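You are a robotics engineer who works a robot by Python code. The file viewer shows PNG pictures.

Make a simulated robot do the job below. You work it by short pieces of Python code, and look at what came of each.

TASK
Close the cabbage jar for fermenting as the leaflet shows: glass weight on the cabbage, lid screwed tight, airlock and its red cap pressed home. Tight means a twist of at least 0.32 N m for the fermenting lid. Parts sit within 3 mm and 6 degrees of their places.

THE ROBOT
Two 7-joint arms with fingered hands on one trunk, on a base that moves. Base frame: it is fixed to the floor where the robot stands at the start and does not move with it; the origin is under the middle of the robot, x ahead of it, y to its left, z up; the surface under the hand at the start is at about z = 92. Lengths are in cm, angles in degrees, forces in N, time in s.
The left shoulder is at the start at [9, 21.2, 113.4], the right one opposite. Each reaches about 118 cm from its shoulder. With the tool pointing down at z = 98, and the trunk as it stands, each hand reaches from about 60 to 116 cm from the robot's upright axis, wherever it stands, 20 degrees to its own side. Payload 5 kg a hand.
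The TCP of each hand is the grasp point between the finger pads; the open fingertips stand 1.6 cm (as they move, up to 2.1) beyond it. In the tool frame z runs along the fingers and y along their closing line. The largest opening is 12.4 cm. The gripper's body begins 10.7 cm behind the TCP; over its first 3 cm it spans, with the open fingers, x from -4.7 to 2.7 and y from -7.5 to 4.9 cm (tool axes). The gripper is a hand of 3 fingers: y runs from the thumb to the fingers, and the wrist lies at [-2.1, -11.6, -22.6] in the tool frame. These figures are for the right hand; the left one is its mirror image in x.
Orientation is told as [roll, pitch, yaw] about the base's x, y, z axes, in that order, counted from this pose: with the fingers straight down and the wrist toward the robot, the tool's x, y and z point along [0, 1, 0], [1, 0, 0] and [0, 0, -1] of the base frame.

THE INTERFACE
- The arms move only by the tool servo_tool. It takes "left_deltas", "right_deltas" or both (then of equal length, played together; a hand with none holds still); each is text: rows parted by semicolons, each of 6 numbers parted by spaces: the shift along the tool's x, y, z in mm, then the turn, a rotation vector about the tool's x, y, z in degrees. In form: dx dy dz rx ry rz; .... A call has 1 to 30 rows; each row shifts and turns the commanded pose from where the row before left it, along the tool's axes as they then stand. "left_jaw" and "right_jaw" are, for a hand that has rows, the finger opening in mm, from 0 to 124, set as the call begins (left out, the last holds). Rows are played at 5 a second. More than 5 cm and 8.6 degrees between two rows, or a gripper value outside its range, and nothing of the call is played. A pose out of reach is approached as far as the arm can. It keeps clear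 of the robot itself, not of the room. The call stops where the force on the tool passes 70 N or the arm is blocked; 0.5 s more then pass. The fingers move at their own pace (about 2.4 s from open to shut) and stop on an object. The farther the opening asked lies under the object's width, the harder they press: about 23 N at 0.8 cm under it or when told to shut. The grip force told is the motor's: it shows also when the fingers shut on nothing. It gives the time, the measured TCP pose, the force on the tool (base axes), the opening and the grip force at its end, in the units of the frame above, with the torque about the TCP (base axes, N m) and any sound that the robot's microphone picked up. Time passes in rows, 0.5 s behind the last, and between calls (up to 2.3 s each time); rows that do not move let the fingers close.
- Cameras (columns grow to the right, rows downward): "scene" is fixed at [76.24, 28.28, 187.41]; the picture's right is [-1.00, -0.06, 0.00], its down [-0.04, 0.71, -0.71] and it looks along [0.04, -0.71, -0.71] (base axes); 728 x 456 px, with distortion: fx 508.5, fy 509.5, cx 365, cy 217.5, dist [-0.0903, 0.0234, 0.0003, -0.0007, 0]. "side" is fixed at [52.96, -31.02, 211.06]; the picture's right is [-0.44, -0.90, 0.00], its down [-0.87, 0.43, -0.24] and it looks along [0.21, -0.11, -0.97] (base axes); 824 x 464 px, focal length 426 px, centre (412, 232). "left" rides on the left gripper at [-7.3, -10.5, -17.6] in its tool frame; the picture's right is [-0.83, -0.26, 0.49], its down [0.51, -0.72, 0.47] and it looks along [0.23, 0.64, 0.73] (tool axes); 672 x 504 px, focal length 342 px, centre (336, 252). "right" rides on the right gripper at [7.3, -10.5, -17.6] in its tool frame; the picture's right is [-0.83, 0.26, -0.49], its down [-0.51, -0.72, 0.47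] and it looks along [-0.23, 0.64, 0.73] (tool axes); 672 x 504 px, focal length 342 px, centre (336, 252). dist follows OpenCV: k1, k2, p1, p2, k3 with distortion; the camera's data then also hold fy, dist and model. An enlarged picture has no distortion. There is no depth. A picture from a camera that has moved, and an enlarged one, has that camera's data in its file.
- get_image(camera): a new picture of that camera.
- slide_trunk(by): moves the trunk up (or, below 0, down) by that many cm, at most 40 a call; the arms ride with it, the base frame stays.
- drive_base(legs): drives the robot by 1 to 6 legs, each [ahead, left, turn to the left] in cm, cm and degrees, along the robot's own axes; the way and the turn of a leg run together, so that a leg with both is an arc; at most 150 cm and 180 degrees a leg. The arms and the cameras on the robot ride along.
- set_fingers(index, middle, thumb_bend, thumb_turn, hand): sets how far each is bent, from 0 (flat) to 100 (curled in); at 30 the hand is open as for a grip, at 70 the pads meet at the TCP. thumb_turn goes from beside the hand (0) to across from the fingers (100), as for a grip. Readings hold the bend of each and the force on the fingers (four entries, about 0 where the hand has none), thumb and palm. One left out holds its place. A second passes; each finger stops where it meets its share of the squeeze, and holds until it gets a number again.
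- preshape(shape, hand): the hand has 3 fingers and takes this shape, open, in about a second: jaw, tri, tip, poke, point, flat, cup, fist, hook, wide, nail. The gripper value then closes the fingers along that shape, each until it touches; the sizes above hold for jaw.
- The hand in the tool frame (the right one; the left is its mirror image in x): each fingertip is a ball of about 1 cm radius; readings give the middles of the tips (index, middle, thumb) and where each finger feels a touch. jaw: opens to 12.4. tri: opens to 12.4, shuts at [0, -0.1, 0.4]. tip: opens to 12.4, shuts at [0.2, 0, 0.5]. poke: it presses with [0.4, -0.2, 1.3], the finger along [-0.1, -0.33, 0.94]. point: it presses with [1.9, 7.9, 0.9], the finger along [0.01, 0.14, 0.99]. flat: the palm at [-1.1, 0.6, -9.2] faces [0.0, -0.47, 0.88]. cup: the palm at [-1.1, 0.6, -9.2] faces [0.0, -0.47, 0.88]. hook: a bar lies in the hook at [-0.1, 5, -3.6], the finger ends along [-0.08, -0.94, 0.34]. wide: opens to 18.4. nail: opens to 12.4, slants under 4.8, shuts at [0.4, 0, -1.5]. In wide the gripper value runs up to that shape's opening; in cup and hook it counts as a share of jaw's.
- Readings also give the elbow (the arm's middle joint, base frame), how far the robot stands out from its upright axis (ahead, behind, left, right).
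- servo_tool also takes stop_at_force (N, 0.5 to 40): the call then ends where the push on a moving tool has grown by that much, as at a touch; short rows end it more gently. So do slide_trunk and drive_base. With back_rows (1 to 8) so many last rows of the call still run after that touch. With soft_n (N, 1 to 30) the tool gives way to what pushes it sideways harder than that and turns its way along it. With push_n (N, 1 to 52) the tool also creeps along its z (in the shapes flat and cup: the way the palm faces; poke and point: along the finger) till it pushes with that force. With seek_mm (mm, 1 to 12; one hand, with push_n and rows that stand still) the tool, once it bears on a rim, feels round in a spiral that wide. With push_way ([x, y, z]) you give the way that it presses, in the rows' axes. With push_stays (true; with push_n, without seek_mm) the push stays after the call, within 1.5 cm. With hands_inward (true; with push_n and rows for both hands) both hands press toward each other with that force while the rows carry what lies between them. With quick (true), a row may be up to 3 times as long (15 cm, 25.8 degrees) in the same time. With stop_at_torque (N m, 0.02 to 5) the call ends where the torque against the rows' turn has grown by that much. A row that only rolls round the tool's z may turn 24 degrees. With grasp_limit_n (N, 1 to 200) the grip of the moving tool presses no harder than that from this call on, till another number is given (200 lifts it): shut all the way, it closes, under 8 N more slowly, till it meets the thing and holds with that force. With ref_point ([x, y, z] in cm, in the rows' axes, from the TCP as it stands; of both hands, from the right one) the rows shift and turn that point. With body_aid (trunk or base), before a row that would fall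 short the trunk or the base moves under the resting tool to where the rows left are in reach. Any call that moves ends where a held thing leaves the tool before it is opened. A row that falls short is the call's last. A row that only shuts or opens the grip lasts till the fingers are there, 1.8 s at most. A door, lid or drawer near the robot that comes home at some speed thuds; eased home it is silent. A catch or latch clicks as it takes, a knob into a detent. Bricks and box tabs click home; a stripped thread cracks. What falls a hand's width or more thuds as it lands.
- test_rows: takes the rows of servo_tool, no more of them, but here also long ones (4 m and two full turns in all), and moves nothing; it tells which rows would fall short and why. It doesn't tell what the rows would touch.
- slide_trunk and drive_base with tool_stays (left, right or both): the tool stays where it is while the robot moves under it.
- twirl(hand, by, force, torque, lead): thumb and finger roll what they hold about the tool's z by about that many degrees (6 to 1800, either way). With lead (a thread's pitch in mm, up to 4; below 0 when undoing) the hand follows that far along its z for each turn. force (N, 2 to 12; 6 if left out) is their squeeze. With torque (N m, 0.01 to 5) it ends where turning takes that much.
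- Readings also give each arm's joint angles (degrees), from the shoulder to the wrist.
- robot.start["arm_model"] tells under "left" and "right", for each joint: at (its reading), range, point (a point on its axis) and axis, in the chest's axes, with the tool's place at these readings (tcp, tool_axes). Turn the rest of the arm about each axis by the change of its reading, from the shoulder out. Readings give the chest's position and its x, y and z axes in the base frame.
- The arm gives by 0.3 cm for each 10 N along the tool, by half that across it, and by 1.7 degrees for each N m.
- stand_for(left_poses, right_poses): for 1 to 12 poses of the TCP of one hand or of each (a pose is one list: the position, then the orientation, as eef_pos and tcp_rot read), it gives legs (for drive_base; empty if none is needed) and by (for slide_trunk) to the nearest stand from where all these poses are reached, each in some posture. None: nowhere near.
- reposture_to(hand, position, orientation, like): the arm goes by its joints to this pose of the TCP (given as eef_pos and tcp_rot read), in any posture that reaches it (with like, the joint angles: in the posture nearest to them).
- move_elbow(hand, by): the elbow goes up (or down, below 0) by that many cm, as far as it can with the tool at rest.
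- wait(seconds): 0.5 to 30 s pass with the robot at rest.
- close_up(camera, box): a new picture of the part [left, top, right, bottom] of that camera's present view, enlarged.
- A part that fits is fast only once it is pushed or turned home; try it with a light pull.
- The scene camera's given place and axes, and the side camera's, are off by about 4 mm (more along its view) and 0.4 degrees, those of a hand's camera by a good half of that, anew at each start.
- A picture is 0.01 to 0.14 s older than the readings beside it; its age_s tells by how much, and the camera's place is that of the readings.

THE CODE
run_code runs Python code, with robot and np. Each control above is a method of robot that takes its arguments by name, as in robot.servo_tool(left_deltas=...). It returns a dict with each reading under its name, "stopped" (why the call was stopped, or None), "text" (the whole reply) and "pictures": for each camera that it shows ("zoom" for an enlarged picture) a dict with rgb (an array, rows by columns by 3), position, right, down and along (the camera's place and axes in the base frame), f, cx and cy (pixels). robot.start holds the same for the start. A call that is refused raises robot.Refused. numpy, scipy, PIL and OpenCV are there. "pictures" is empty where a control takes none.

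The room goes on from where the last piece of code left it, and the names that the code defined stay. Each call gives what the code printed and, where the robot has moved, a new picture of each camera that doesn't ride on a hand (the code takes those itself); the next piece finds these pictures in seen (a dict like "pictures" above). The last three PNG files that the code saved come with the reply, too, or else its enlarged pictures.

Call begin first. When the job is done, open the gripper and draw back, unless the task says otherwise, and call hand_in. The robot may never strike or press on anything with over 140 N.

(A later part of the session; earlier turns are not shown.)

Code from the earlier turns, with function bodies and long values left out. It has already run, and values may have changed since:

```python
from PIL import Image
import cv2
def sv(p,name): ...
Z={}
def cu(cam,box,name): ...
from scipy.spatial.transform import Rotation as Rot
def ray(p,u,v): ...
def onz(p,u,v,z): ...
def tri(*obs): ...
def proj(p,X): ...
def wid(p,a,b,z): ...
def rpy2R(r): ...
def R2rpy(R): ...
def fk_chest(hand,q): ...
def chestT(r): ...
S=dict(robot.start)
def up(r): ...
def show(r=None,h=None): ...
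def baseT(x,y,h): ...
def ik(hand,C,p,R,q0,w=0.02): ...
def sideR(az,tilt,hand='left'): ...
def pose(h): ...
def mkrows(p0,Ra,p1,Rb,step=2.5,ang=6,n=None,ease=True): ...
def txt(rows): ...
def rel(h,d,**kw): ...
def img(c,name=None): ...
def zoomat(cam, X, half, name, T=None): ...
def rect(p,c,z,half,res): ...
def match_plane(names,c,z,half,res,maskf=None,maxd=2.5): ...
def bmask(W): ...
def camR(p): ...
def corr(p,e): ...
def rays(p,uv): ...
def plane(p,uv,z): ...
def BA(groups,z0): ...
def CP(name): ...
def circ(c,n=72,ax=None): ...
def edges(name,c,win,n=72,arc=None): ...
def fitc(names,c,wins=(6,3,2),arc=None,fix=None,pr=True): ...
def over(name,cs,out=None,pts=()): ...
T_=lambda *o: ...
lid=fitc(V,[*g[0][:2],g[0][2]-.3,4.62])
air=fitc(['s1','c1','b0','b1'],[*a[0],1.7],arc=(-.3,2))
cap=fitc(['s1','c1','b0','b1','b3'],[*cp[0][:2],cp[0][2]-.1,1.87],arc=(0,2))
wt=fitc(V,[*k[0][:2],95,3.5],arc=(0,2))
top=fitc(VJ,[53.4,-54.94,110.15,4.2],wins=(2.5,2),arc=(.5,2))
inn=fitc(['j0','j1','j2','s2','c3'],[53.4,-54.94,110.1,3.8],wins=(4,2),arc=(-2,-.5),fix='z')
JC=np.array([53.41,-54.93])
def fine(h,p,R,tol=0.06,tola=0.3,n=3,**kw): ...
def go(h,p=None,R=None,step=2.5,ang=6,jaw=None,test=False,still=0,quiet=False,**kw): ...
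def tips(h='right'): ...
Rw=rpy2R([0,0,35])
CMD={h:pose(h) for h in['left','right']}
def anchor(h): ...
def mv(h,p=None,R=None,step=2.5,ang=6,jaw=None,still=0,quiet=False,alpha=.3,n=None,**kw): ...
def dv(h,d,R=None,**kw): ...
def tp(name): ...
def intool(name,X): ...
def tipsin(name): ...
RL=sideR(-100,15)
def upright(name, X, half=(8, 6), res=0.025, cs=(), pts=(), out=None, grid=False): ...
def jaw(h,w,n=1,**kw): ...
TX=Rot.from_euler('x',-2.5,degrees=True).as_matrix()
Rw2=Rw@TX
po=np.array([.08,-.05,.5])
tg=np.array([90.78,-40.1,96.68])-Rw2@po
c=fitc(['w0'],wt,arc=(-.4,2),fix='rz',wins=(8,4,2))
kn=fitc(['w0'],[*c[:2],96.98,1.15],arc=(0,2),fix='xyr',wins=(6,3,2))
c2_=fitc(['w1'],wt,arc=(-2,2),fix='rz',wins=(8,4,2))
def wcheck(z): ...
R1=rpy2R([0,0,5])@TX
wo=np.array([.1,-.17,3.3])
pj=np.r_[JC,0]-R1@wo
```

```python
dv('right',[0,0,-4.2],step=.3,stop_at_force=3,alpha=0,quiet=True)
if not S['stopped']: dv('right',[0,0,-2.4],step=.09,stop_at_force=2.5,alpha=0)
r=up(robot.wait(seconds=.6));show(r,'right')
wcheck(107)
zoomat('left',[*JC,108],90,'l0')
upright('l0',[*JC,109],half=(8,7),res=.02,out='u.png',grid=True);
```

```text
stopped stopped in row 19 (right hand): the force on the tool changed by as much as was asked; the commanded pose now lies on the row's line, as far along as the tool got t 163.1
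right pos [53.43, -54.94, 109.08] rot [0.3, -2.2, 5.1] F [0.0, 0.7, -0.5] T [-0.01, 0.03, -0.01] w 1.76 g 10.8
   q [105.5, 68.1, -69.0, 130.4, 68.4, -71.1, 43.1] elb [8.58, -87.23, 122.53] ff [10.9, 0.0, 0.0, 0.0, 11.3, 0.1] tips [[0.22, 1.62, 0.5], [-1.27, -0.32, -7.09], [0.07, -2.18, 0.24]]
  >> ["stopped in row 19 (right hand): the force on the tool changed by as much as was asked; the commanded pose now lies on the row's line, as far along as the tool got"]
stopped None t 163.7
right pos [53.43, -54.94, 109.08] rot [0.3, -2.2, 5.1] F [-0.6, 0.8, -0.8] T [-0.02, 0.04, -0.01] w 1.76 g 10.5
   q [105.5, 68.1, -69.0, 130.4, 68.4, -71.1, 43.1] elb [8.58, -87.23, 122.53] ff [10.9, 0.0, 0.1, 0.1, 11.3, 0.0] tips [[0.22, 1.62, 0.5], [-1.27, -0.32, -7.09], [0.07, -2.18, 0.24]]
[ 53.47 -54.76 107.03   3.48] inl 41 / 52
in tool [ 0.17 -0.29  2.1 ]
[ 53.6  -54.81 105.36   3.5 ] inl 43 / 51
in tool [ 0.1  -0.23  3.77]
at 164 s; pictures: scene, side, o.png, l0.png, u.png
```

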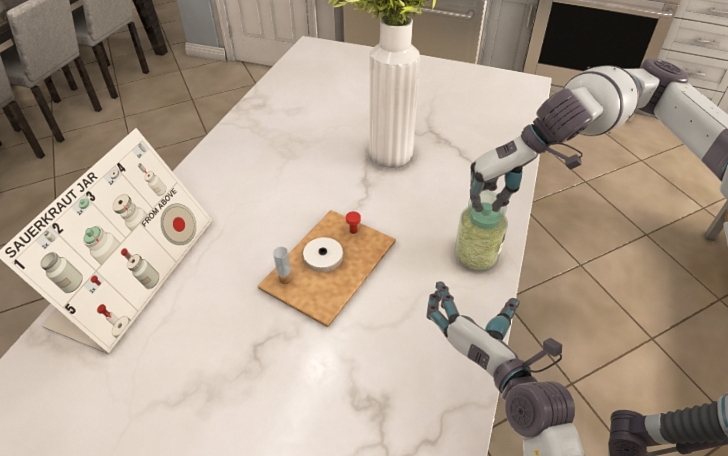

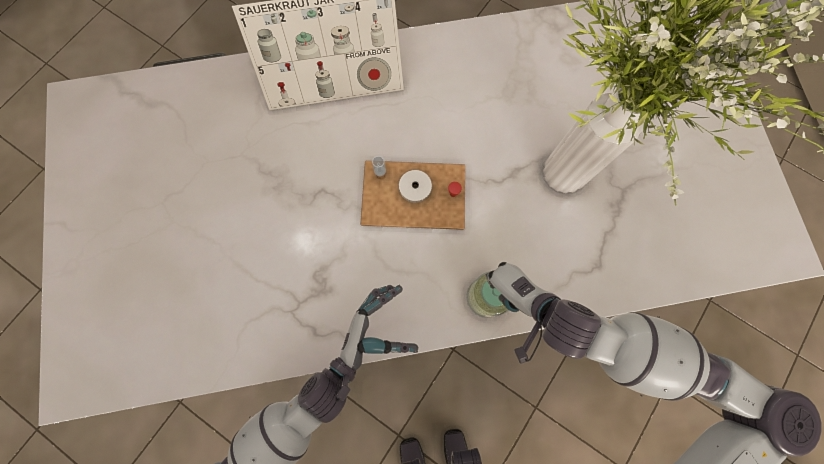

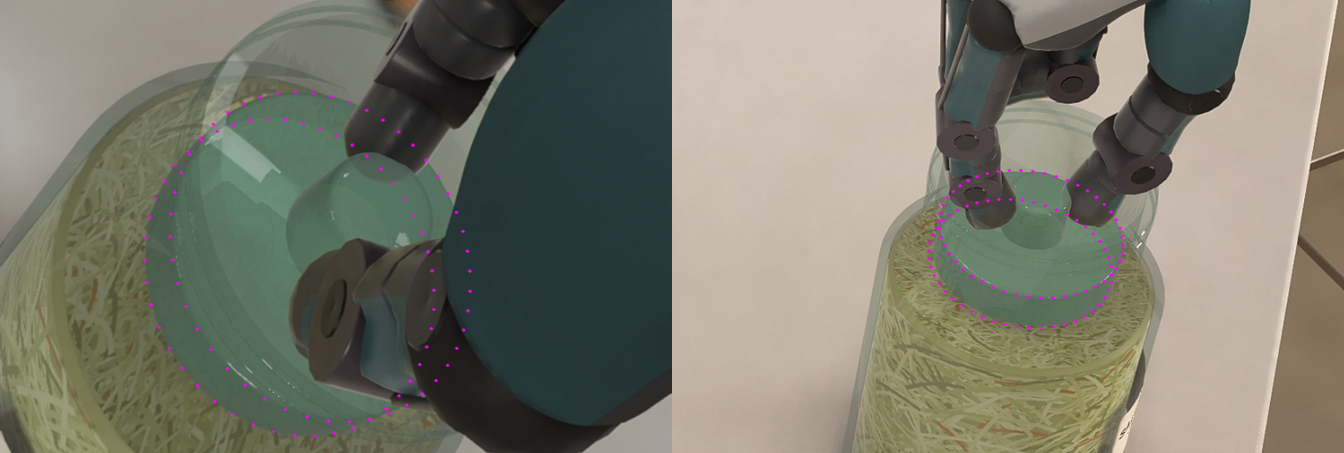

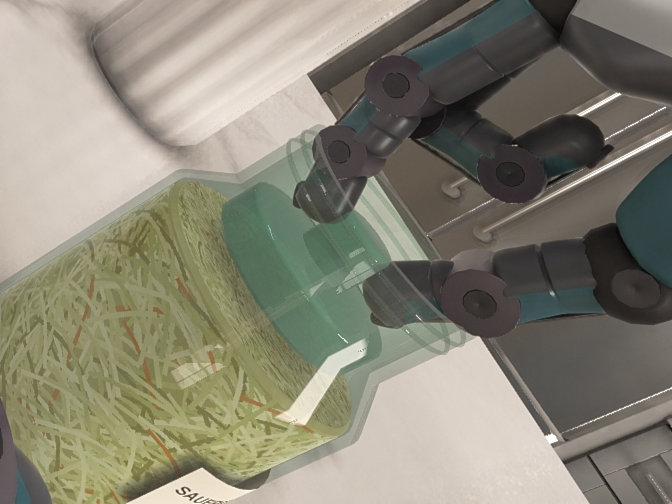

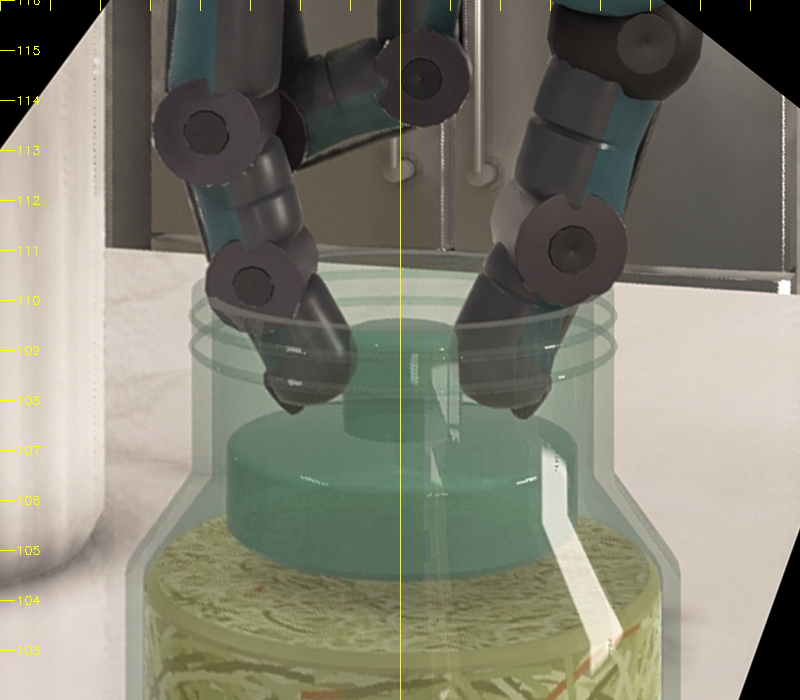

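```python
dv('right',[0,0,.3],alpha=0,still=3)
r=jaw('right',23,4);print('\n'.join(l for l in r['text'].split('\n') if not l.startswith('left')))
zoomat('left',[*JC,108],90,'l0')
upright('l0',[*JC,108],half=(8,7),res=.02,out='u.png',grid=True);
```

```text
stopped None t 164.6
right pos [53.62, -55.0, 109.33] rot [0.3, -2.3, 5.1] F [0.4, 0.2, -1.7] T [0.0, 0.0, 0.03] w 1.76 g 10.4
   q [105.7, 68.0, -68.8, 130.4, 68.7, -71.3, 43.0] elb [8.7, -87.06, 122.52] ff [9.4, 0.0, 0.0, 0.0, 9.2, 0.0] tips [[0.22, 1.62, 0.5], [-1.27, -0.32, -7.09], [0.07, -2.18, 0.24]]
time: 166.3
right_eef_pos: [53.48, -55.12, 109.41]
right_tcp_rot: [0.4, -2.5, 5.0]
right_wrist_force: [-2.0, -0.5, 1.5]
right_mean force: [-1.39, -0.24, 0.08]
right_ft_torque: [0.0, -0.09, 0.01]
right_gripper_width: 2.28
right_grip_force: 0.2
right_shape: tip
right_bend: [62.0, 96.0, 63.0, 100.0]
right_finger forces: [3.9, 0.0, 0.0, 0.1, 0.1, 0.1]
right_fingertips: [[0.19, 2.01, 0.51], [-1.34, -0.42, -6.16], [-0.05, -2.29, 0.39]]
right_touch: [[0.38, 3.67, -0.61], -, -]
right_joint angles: [105.7, 68.1, -68.7, 130.4, 68.7, -71.2, 43.0]
right_elbow: [8.5, -87.15, 122.7]
right joints allow a turn about the tool's z of: [120.0, -210.0]
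trunk travel left (down, up): [-44.5, 11.9]
robot x, y, heading: [-0.36, -17.69, -15.9]
stands out: [68.7, 26.0, 67.8, 72.8]
chest position: [4.53, -19.11, 125.94]
chest axes: [[0.8633, -0.2455, -0.441], [0.2736, 0.9619, 0.0001], [0.4241, -0.1207, 0.8975]]
at 166 s; pictures: scene, side, l0.png, u.png
```

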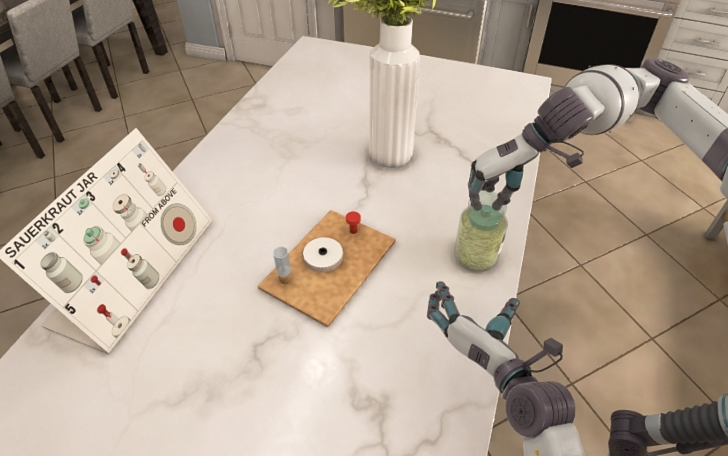

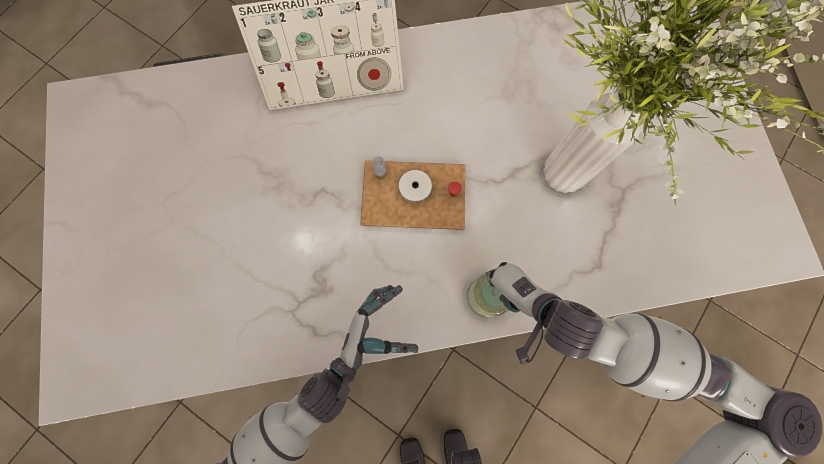

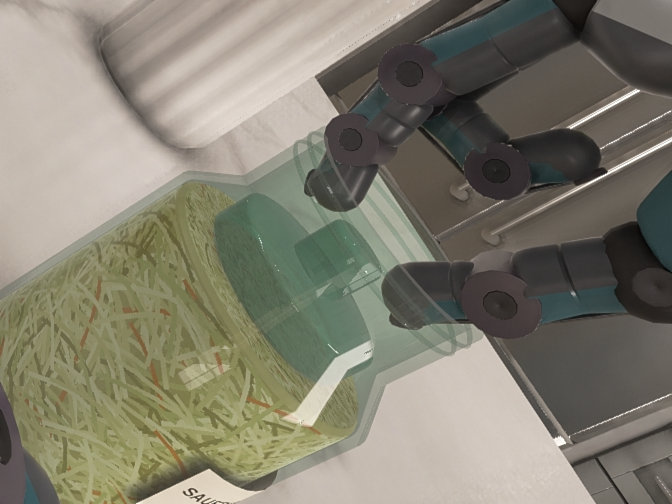

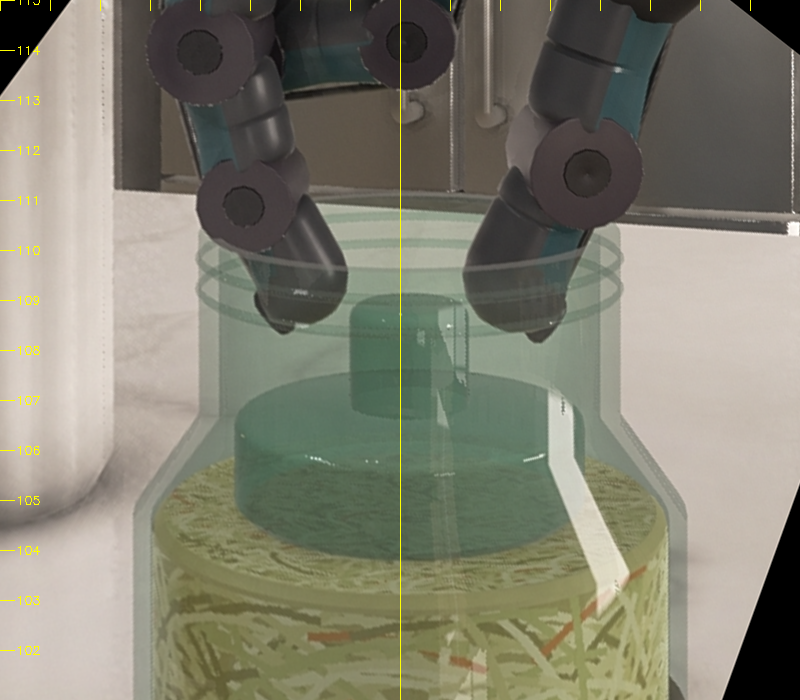

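```python
anchor('right');dv('right',[0,0,3],step=.5,quiet=True)
mv('right',[55,-55,124],rpy2R([0,0,-40]),step=2,still=2)
zoomat('right',[*JC,107],70,'w0');zoomat('side',[*JC,107],38,'w2');zoomat('scene',[*JC,107],38,'w1')
V3=['w0','w1','w2']
t=fitc(V3,top,arc=(.4,2),fix='r',wins=(3,2));i_=fitc(V3,inn,arc=(-2,-.5),fix='rz',wins=(3,2))
c=fitc(V3,[*JC,106.2,3.48],arc=(0,2),fix='r',wins=(6,3,2));cb=fitc(V3,[*JC,104.7,3.5],arc=(-2,-.1),fix='r',wins=(6,3,2));kn=fitc(V3,[*JC,108.3,1.15],arc=(0,2),fix='r',wins=(6,3,2))
Image.fromarray(np.hstack([over(n,[c,t,kn])[:453,:672] for n in V3])).save('o.png')
```

```text
stopped None t 171.0
right pos [55.09, -54.9, 124.09] rot [-0.2, 0.0, -39.9] F [-0.1, 0.2, -0.4] T [0.02, -0.02, 0.01] w 2.39 g 0.1
   q [127.8, 52.8, -73.4, 123.2, 71.8, -109.0, 86.2] elb [20.4, -82.82, 132.23] ff [0.1, 0.0, 0.0, 0.0, 0.0, 0.0] tips [[0.25, 2.08, 0.51], [-1.33, -0.5, -5.75], [-0.05, -2.29, 0.39]]
[ 53.38 -55.06 109.88   4.18] inl 62 / 66
[ 53.39 -54.94 109.93   3.79] inl 44 / 54
[ 53.39 -55.07 106.09   3.48] inl 79 / 92
[ 53.43 -54.96 104.71   3.5 ] inl 66 / 81
[ 53.39 -55.09 108.24   1.15] inl 74 / 82
at 171 s; pictures: scene, side, w0.png, w2.png, w1.png
```

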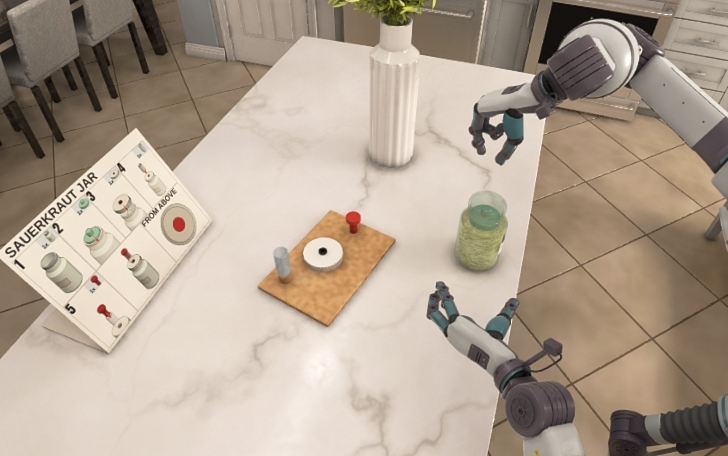

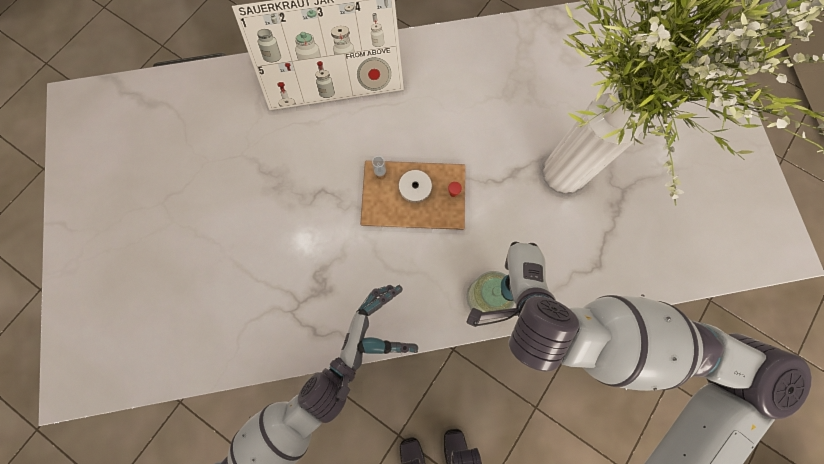

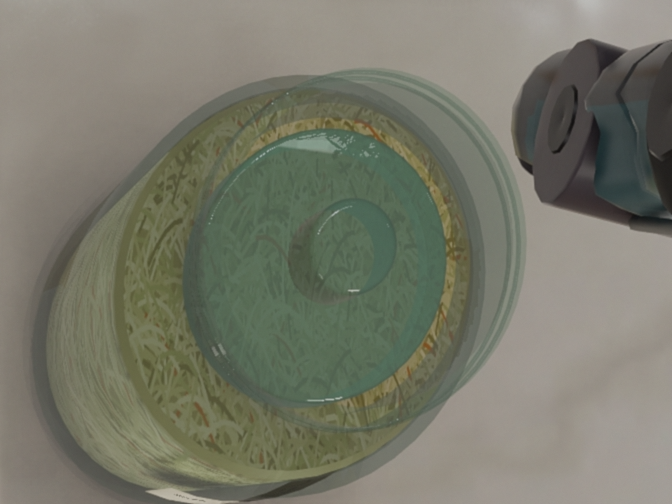

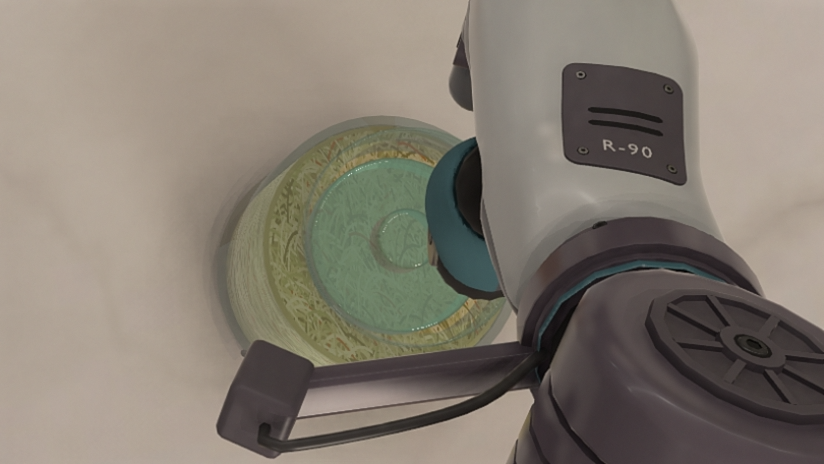

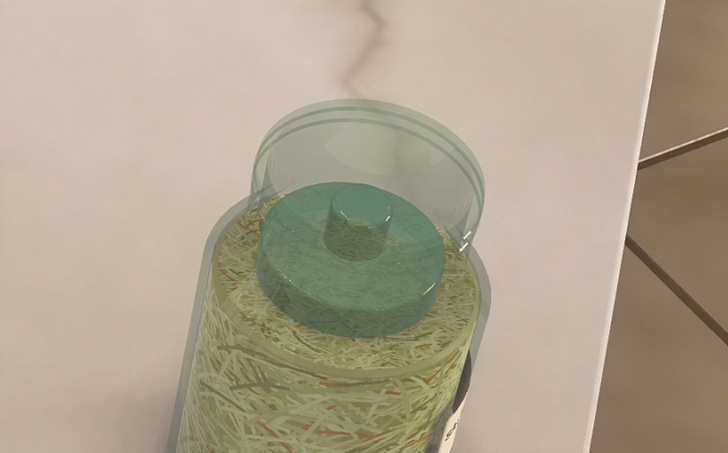

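```python
JC=np.array([53.40,-54.97])
mv('right',[72,-55,124],rpy2R([0,0,-10]),step=2.5,quiet=True)
zt=RL[:,2];pl=np.r_[JC,99.5]-.2*zt
anchor('left')
go('left',pl,RL,test=True)
mv('left',pl-11*zt,RL,step=1.5,still=2)
zoomat('side',[*(JC+[1,4]),100],55,'w2');img('left')
```

```text
every row is in reach
left fingertips at the last pose, as now bent (base frame): [[60.4, -56.7, 100.3], [60.6, -56.2, 97.9], [46.4, -53.8, 99.5]]
stopped None t 175.9
left pos [55.43, -44.21, 102.33] rot [-75.0, 0.2, -10.1] F [-0.7, 0.0, 0.1] T [0.02, 0.0, 0.01] w 12.38 g 0.0
   q [51.6, 34.7, -45.0, 129.8, 21.0, -41.1, 105.5] elb [38.1, 19.54, 89.54] ff [0.0, 0.1, 0.0, 0.0, 0.0, 0.1] tips [[-0.87, 7.02, 0.39], [1.55, 7.19, 0.51], [-0.01, -7.15, 0.18]]
at 176 s; pictures: scene, side, w2.png, left.png
```

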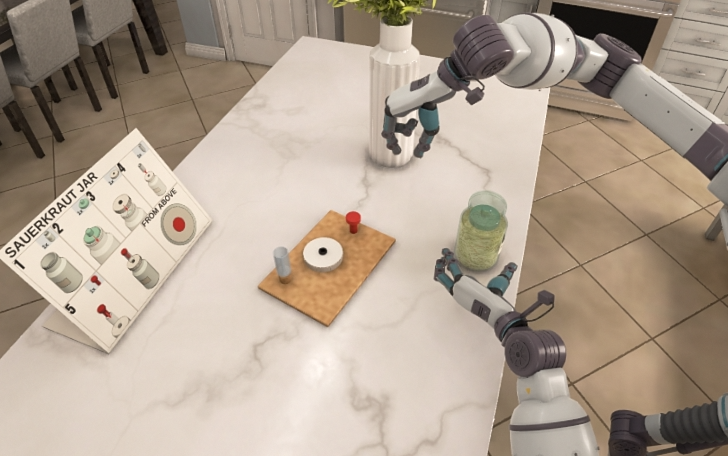

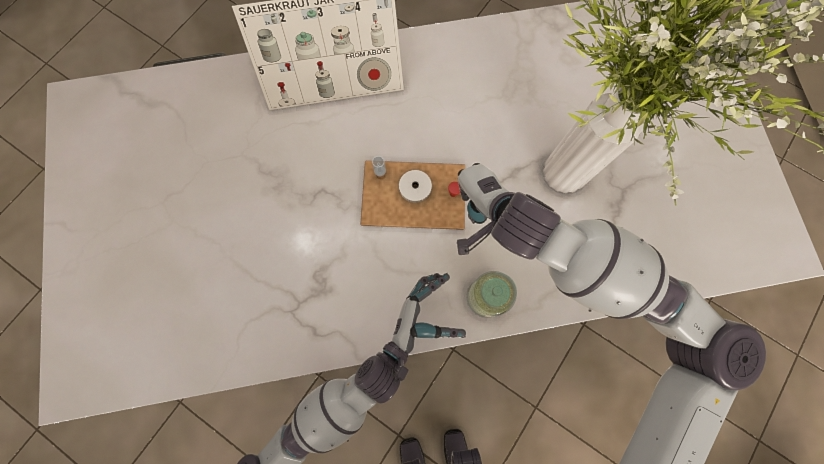

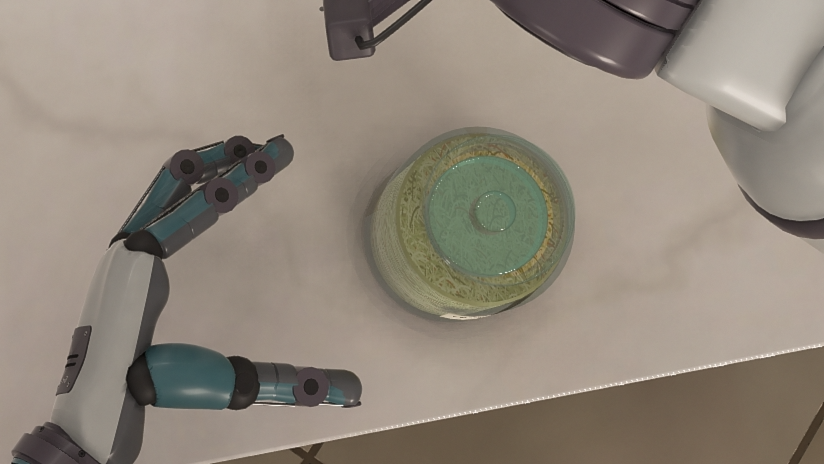

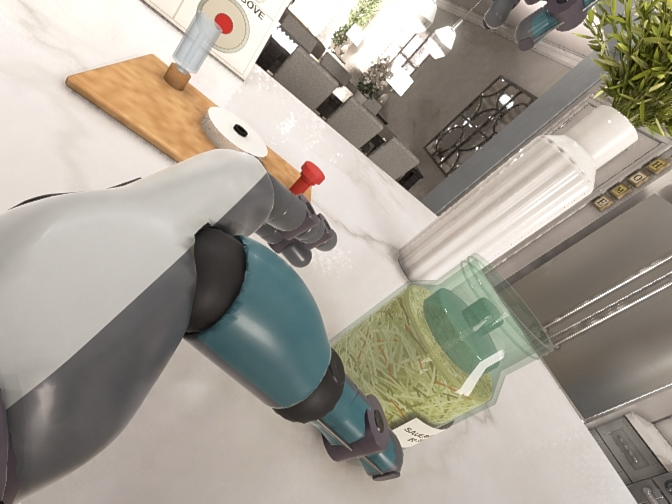

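```python
r=up(robot.move_elbow(hand='left',by=7));show(r,'left')
mv('left',pl-11*zt,RL,quiet=True)
mv('left',pl,RL,step=.6,still=2,stop_at_force=4)
zoomat('side',[*JC,100],45,'w2');over('w2',[[*JC,99.5,5.53]],'w2.png',pts=tips('left'));
```

```text
stopped None t 177.1
left pos [55.48, -44.31, 102.22] rot [-75.3, 0.3, -10.0] F [-0.3, 0.4, -0.3] T [-0.04, 0.03, 0.01] w 12.38 g 0.1
   q [63.9, 42.2, -59.7, 129.7, 10.1, -37.5, 125.7] elb [43.71, 22.89, 96.42] ff [0.0, 0.1, 0.1, 0.0, 0.0, 0.0] tips [[-0.87, 7.02, 0.39], [1.55, 7.19, 0.51], [-0.01, -7.15, 0.18]]
stopped None t 182.6
left pos [53.37, -54.74, 99.54] rot [-75.1, 0.2, -10.1] F [-0.4, 0.5, -0.1] T [0.03, 0.02, 0.0] w 12.39 g 0.1
   q [63.8, 27.8, -63.3, 121.7, 3.1, -42.1, 124.8] elb [44.43, 12.13, 91.47] ff [0.1, 0.1, 0.0, 0.0, 0.1, 0.0] tips [[-0.87, 7.02, 0.39], [1.55, 7.19, 0.51], [-0.01, -7.15, 0.18]]
at 183 s; pictures: scene, side, w2.png
```

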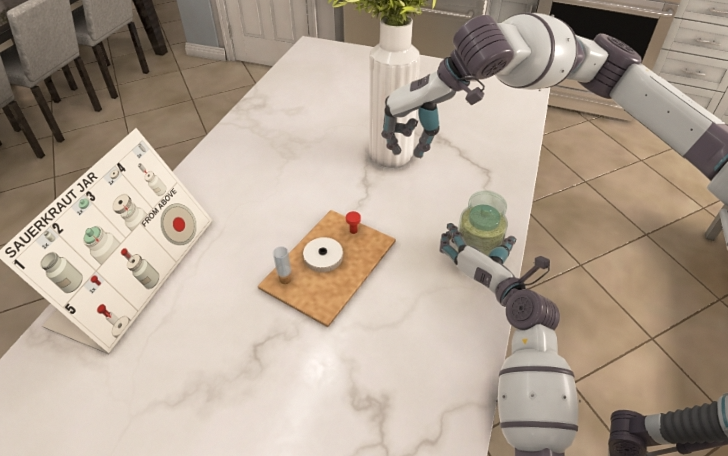

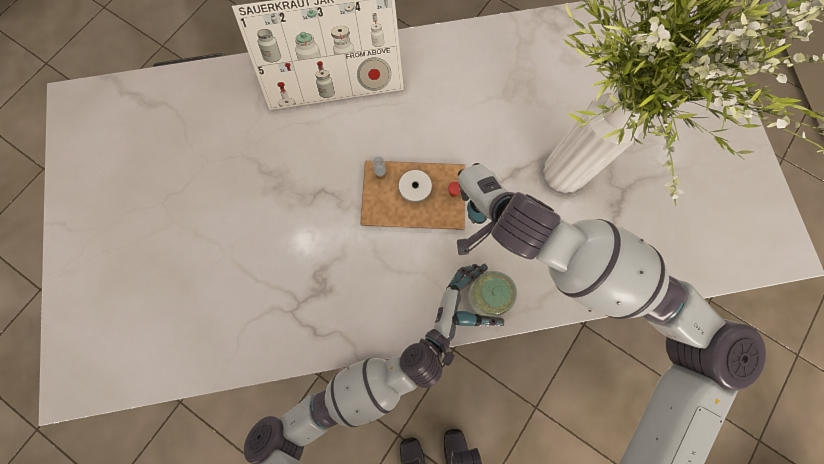

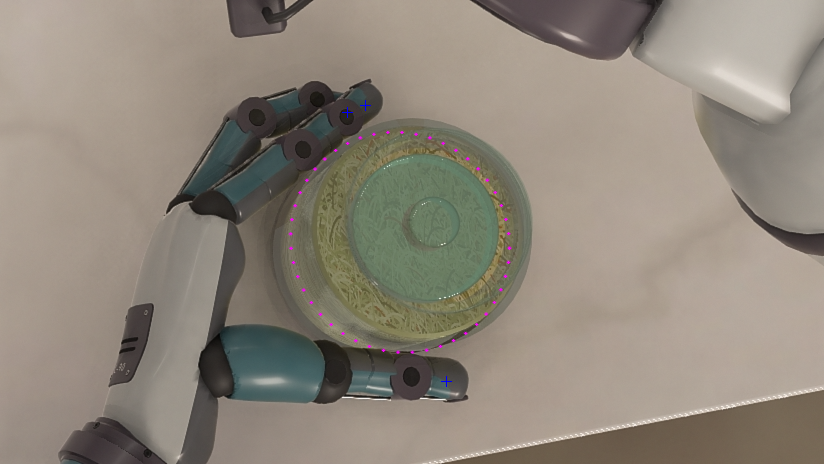

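```python
jaw('left',0,2,grasp_limit_n=6);up(robot.wait(seconds=1));show(S,'left');print(S.get('left_touch'))
jaw('left',0,3,grasp_limit_n=20);up(robot.wait(seconds=1));show(S,'left');print(S.get('left_touch'))
zoomat('side',[*JC,105],38,'w2');zoomat('scene',[*JC,107],38,'w1')
V2=['w1','w2']
t=fitc(V2,top,arc=(.2,2),fix='rz',wins=(8,4,2));c=fitc(V2,[*t[:2],106.1,3.48],arc=(0,2),fix='rz',wins=(6,3,2))
Image.fromarray(np.hstack([over(n,[c,t])[:453,:672] for n in V2])).save('o.png');img('left');
```

```text
stopped None t 184.5
left pos [53.52, -54.85, 99.6] rot [-75.1, 0.1, -10.0] F [-1.0, -0.5, -0.2] T [-0.02, -0.01, 0.06] w 10.8 g 5.7
   q [63.7, 27.8, -63.3, 121.7, 3.0, -42.1, 124.8] elb [44.21, 11.81, 91.44] ff [2.4, 3.2, 0.0, 0.1, 5.5, 0.0] tips [[-0.85, 6.41, 0.61], [1.52, 6.08, 0.48], [-0.15, -6.51, 0.27]]
[[-1.15, 5.13, -1.77], [1.5, 5.39, 0.6], [-0.08, -5.63, 0.04]]
stopped None t 186.2
left pos [53.51, -54.83, 99.6] rot [-75.1, 0.2, -10.0] F [-0.3, -0.3, 0.2] T [0.04, 0.0, 0.04] w 10.73 g 19.9
   q [63.8, 27.8, -63.3, 121.7, 3.1, -42.2, 124.8] elb [44.51, 11.79, 91.46] ff [11.4, 8.3, 0.0, 0.0, 19.7, 0.0] tips [[-0.79, 6.2, 0.61], [1.64, 6.12, 0.46], [0.02, -6.41, 0.38]]
[[-0.98, 5.25, -1.69], [1.52, 5.37, 0.66], [-0.06, -5.55, 0.06]]
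[ 53.39 -54.93 109.98   4.18] inl 55 / 60
[ 53.39 -55.04 106.1    3.48] inl 52 / 66
at 186 s; pictures: scene, side, w1.png, o.png, left.png
```

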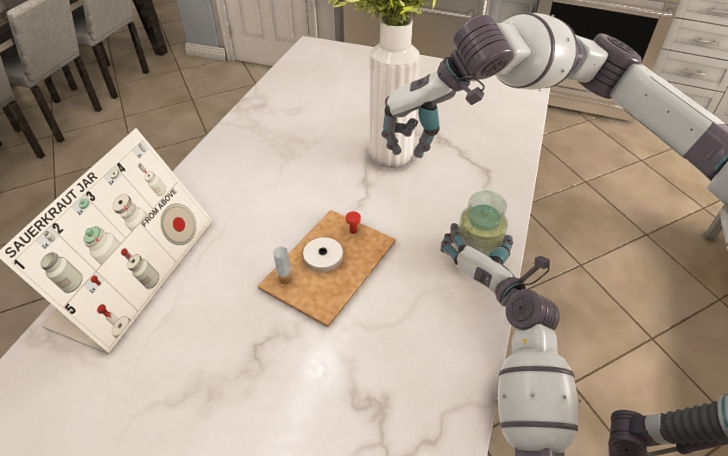

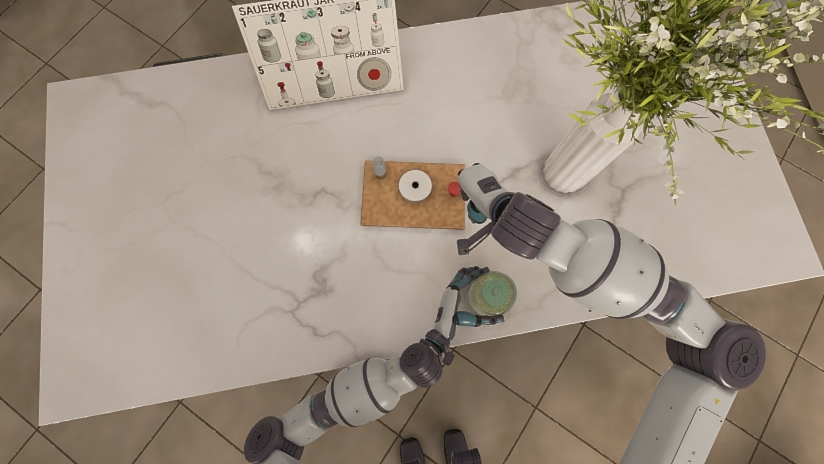

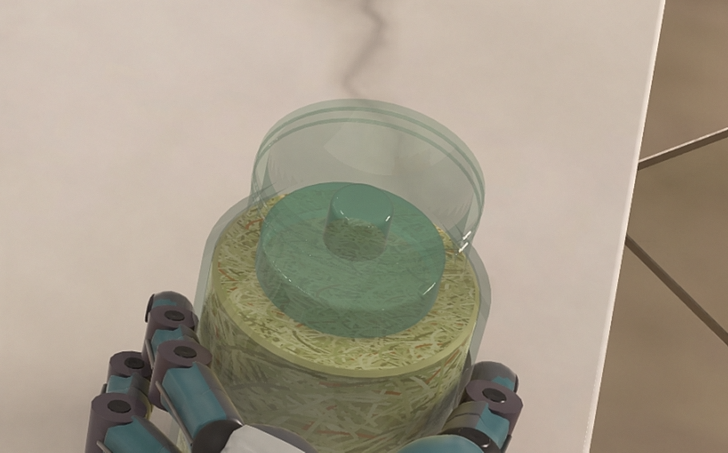

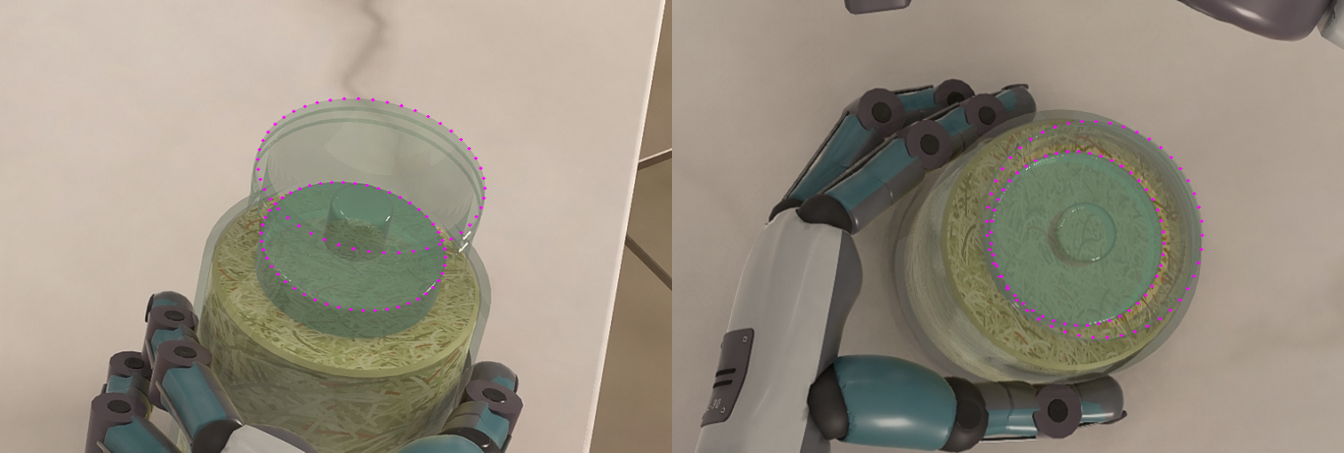

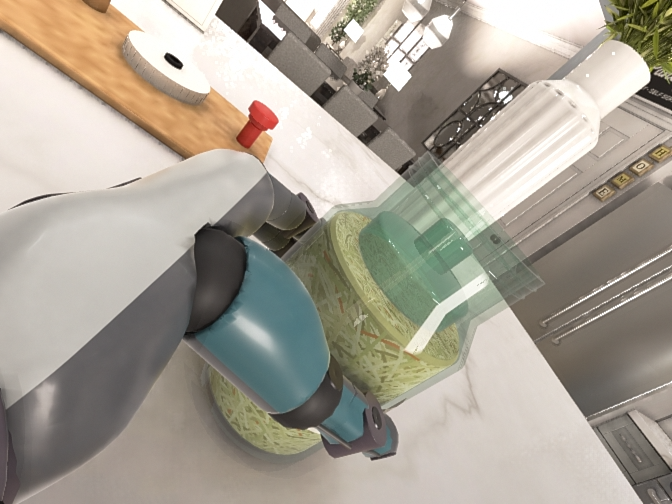

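```python
up(robot.preshape(shape='tri',hand='right'))
for w in(90,94,108):
    jaw('right',w,2);print(w,S['right_gripper_width'],S['right_fingertips'])
Rl=rpy2R([0,0,-10])
mv('right',[lid[0],lid[1],114],Rl,step=2.5,quiet=True)
mv('right',[lid[0],lid[1],99],Rl,step=1.5,still=2,stop_at_force=5)
zoomat('right',lid[:3],95,'w0');zoomat('scene',lid[:3]+[0,0,3],42,'w1')
c=fitc(['w0'],lid,fix='rz',wins=(8,4,2));print('vs model',np.round(c-lid,2),'in tool',intool('w0',c),tp('w0')[0])
over('w0',[c],'w0.png',pts=tipsin('w0'));over('w1',[lid],'w1.png',pts=tipsin('w0'));
```

```text
90 8.94 [[1.24, 5.43, 0.47], [-1.15, 5.49, 0.5], [0.01, -5.53, 0.39]]
94 9.25 [[1.19, 5.58, 0.53], [-1.12, 5.74, 0.6], [0.02, -5.81, 0.32]]
108 10.73 [[1.37, 6.39, 0.47], [-1.14, 6.36, 0.49], [-0.01, -6.55, 0.35]]
stopped None t 199.8
right pos [90.55, -51.45, 98.92] rot [-0.3, 0.1, -9.9] F [0.2, 0.3, -0.6] T [0.02, -0.02, 0.02] w 10.73 g 0.0
   q [109.7, 26.0, -83.1, 70.6, 58.5, -63.6, 43.5] elb [38.22, -69.23, 120.36] ff [0.1, 0.0, 0.0, 0.1, 0.1, 0.1] tips [[1.37, 6.39, 0.47], [-1.14, 6.36, 0.49], [-0.01, -6.55, 0.35]]
[ 90.71 -51.5   94.97   4.71] inl 48 / 48
vs model [ 0.03  0.02 -0.   -0.  ] in tool [-0.03  0.02  3.99] [ 90.69633824 -51.44410502  98.95178463]
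at 200 s; pictures: scene, side, w0.png, w1.png
```

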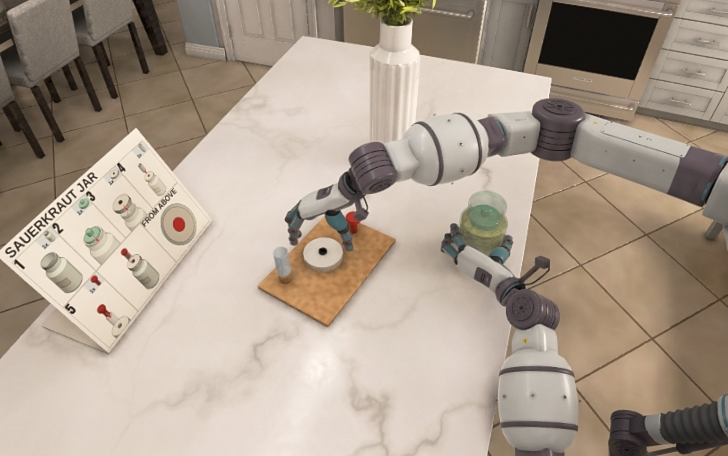

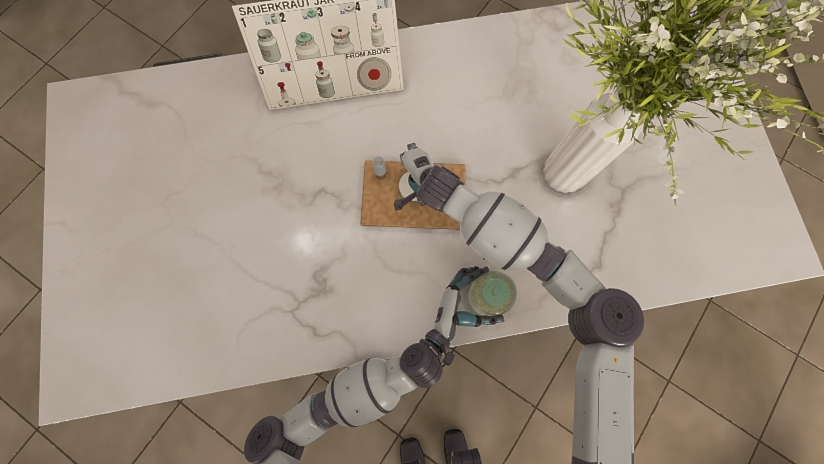

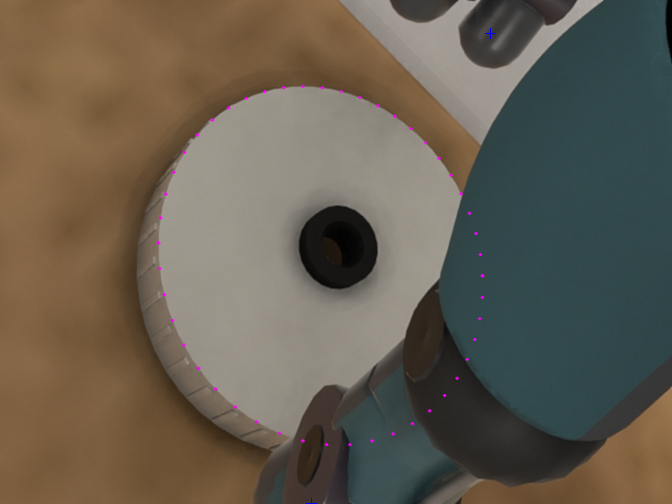

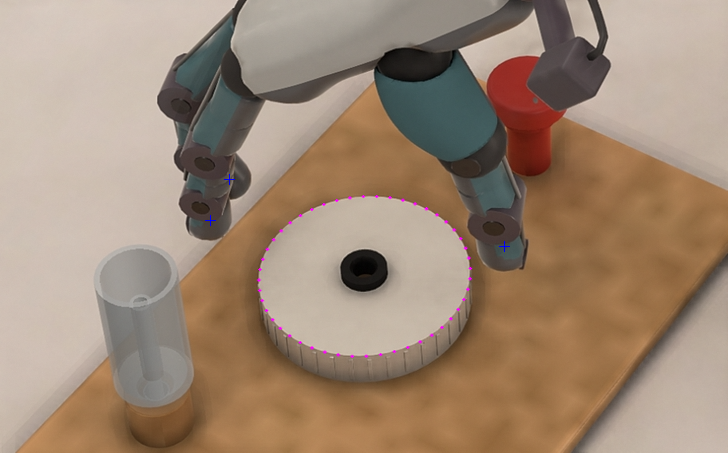

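```python
d=Rl@np.array([-.06,.02,0])
mv('right',[*(CMD['right'][0]+d)[:2],94.78],Rl,step=.4,still=2,stop_at_force=3.5,alpha=0)
jaw('right',0,2,grasp_limit_n=6);up(robot.wait(seconds=.6));jaw('right',0,2,grasp_limit_n=16);up(robot.wait(seconds=.8));show(S,'right');print(S.get('right_touch'))
dv('right',[0,0,3],step=.5,still=3,alpha=0.2)
def lcheck(extra=()):
    p=CMD['right'][0]
    zoomat('right',p,100,'w0');zoomat('scene',p,42,'w1')
    p,R=tp('w0');c0=p+R@np.array([0,0,-.17])
    c=fitc(['w0'],[*c0,4.71],fix='r',wins=(8,4,2));print('in tool',intool('w0',c))
    c1_=fitc(['w1'],c,fix='rz',wins=(8,4,2))
    Image.fromarray(np.hstack([over('w0',[c,*extra])[:453,:672],over('w1',[c1_,*extra])[:453,:672]])).save('o.png');return c
lcheck()
```

```text
stopped None t 202.9
right pos [90.94, -51.59, 94.92] rot [0.3, -0.4, -9.9] F [0.3, 0.3, -0.9] T [0.03, 0.03, -0.01] w 10.73 g 0.0
   q [106.7, 25.9, -82.9, 69.7, 56.3, -60.7, 44.1] elb [38.28, -69.04, 118.1] ff [0.1, 0.0, 0.0, 0.0, 0.1, 0.0] tips [[1.37, 6.39, 0.47], [-1.14, 6.36, 0.49], [-0.01, -6.55, 0.35]]
stopped None t 208.9
right pos [90.94, -51.6, 94.91] rot [0.3, -0.3, -9.9] F [-0.2, 1.1, -0.2] T [-0.04, -0.01, 0.0] w 0.0 g 16.2
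   q [106.7, 25.9, -82.9, 69.7, 56.3, -60.7, 44.1] elb [38.28, -69.04, 118.1] ff [0.0, 0.0, 0.1, 0.0, 0.1, 0.0] tips [[1.16, 0.45, 0.54], [-1.44, 0.36, 0.41], [0.0, -0.6, 0.34]]
[None, None, [0.47, -1.84, 1.62]]
stopped None t 211.2
right pos [90.8, -51.51, 97.68] rot [0.3, -0.3, -9.9] F [-0.2, 0.6, 0.1] T [0.02, 0.0, -0.05] w 0.0 g 15.9
   q [108.5, 26.1, -82.8, 70.2, 57.8, -62.3, 43.7] elb [38.02, -69.38, 119.65] ff [0.1, 0.1, 0.1, 0.0, 0.0, 0.1] tips [[1.16, 0.45, 0.54], [-1.44, 0.36, 0.41], [0.0, -0.6, 0.34]]
[ 90.83 -51.53  97.79   4.71] inl 9 / 11
in tool [ 0.    0.   -0.03]
[ 90.9  -51.43  97.79   4.71] inl 12 / 21
at 211 s; pictures: scene, side, w0.png, w1.png, o.png
```

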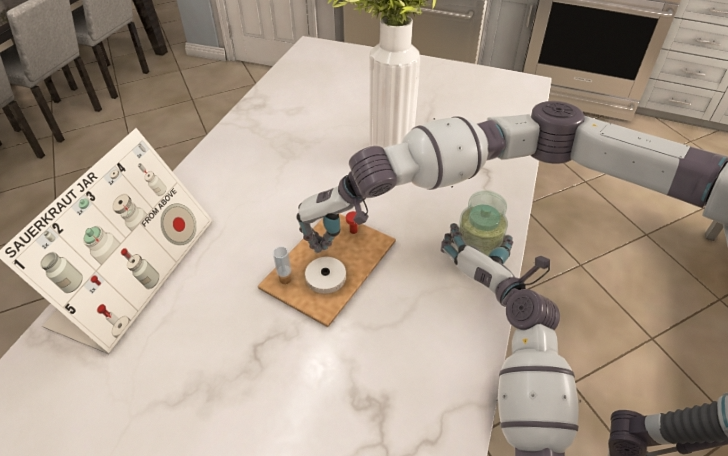

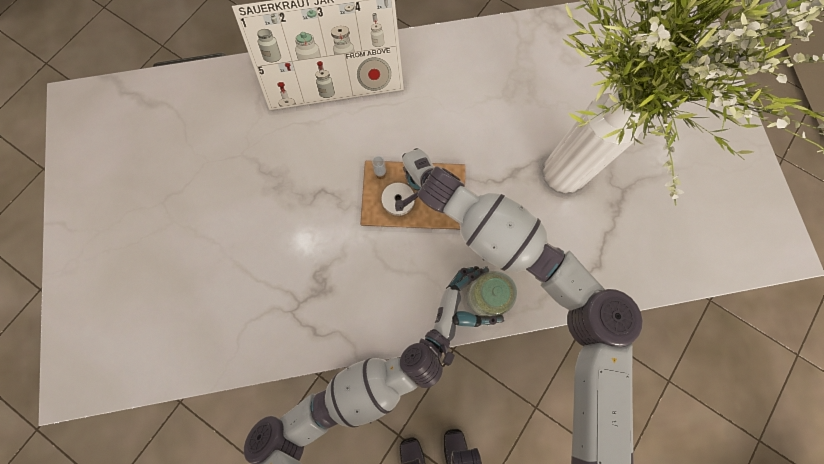

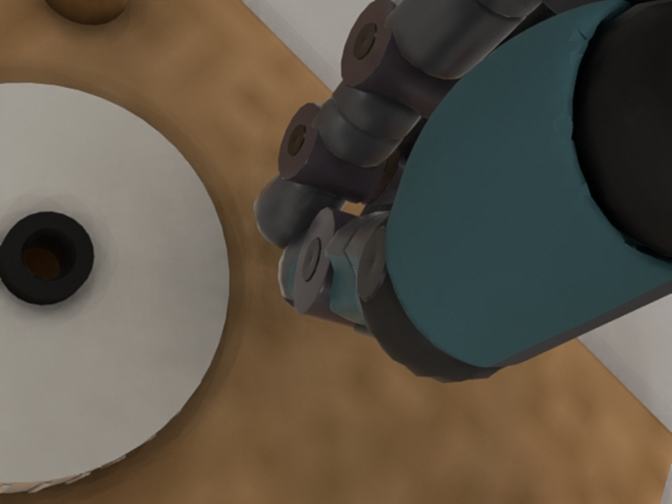

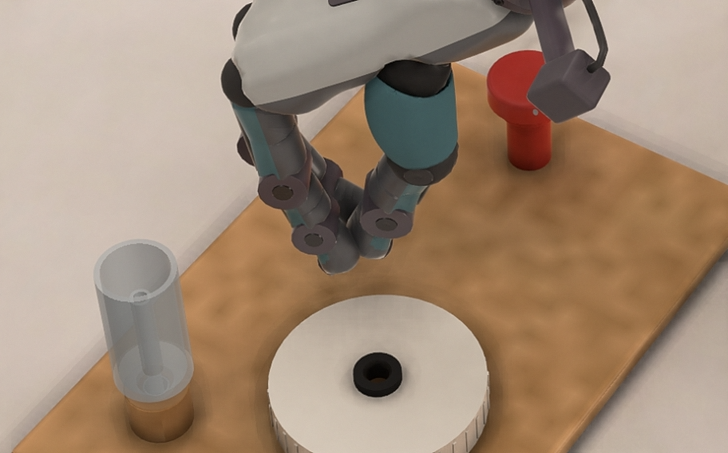

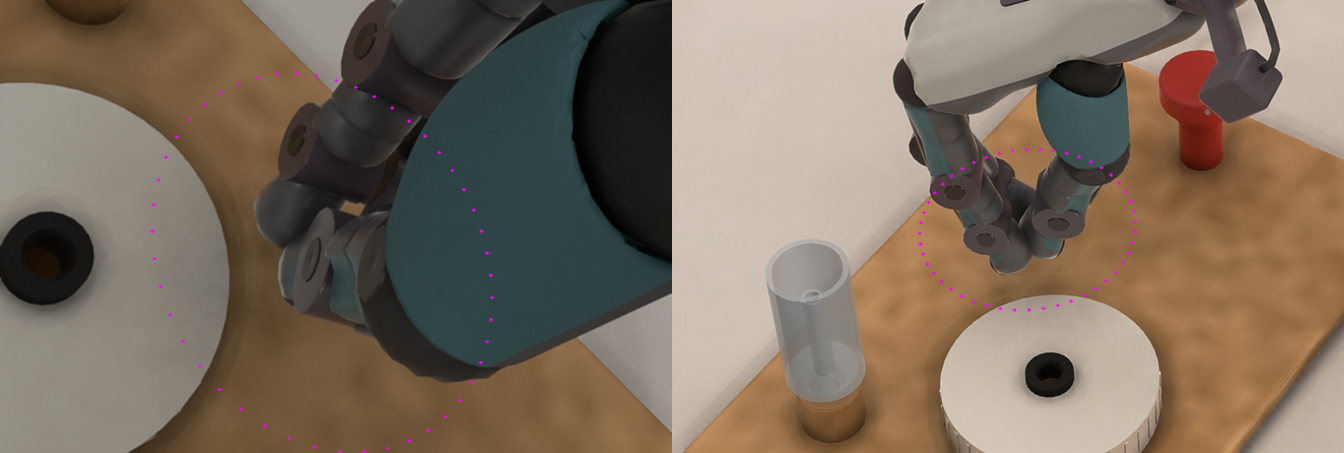

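```python
dv('right',[0,0,14],step=2,quiet=True)
Rl=rpy2R([0,0,-50])
mv('right',[88.5,-48,112],Rl,jaw=108,still=2,quiet=True)
zoomat('right',[91,-45.5,96],115,'w0');zoomat('scene',[91,-48,97],50,'w1')
u=onz(CP('w0'),*proj(CP('w0'),[89.3,-45.8,95]),95)
im=np.asarray(Z['w0']['rgb']).astype(int);m=(im.max(2)<45).astype(np.uint8)
n,lab,st,ce=cv2.connectedComponentsWithStats(m)
cand=[(np.linalg.norm(onz(CP('w0'),*ce[i],95.3)[:2]-[89.3,-45.8]),i) for i in range(1,n) if st[i,4]>200];i=min(cand)[1];g=onz(CP('w0'),*ce[i],95.3);print(g)
lid2=fitc(['w0','w1'],[*g[:2],94.97,4.71],wins=(10,5,2),fix='r')
a2=fitc(['w0','w1'],air,arc=(-.3,2),fix='r');print(air)
c2_=fitc(['w1'],cap,arc=(0,2),fix='rz');print(cap)
Image.fromarray(np.hstack([over(n,[lid2,a2,c2_])[:453,:672] for n in['w0','w1']])).save('o.png')
```

```text
[ 89.29216218 -45.16484133  95.3       ]
[ 89.33 -45.13  95.25   4.68] inl 103 / 133
[ 98.73 -44.08 102.91   1.44] inl 54 / 61
[ 98.71234929 -44.12295946 102.83469216   1.43862677]
[ 84.02 -60.6   98.23   1.86] inl 33 / 35
[ 84.0152318  -60.59685655  98.22510353   1.86489567]
at 216 s; pictures: scene, side, w0.png, w1.png, o.png
```

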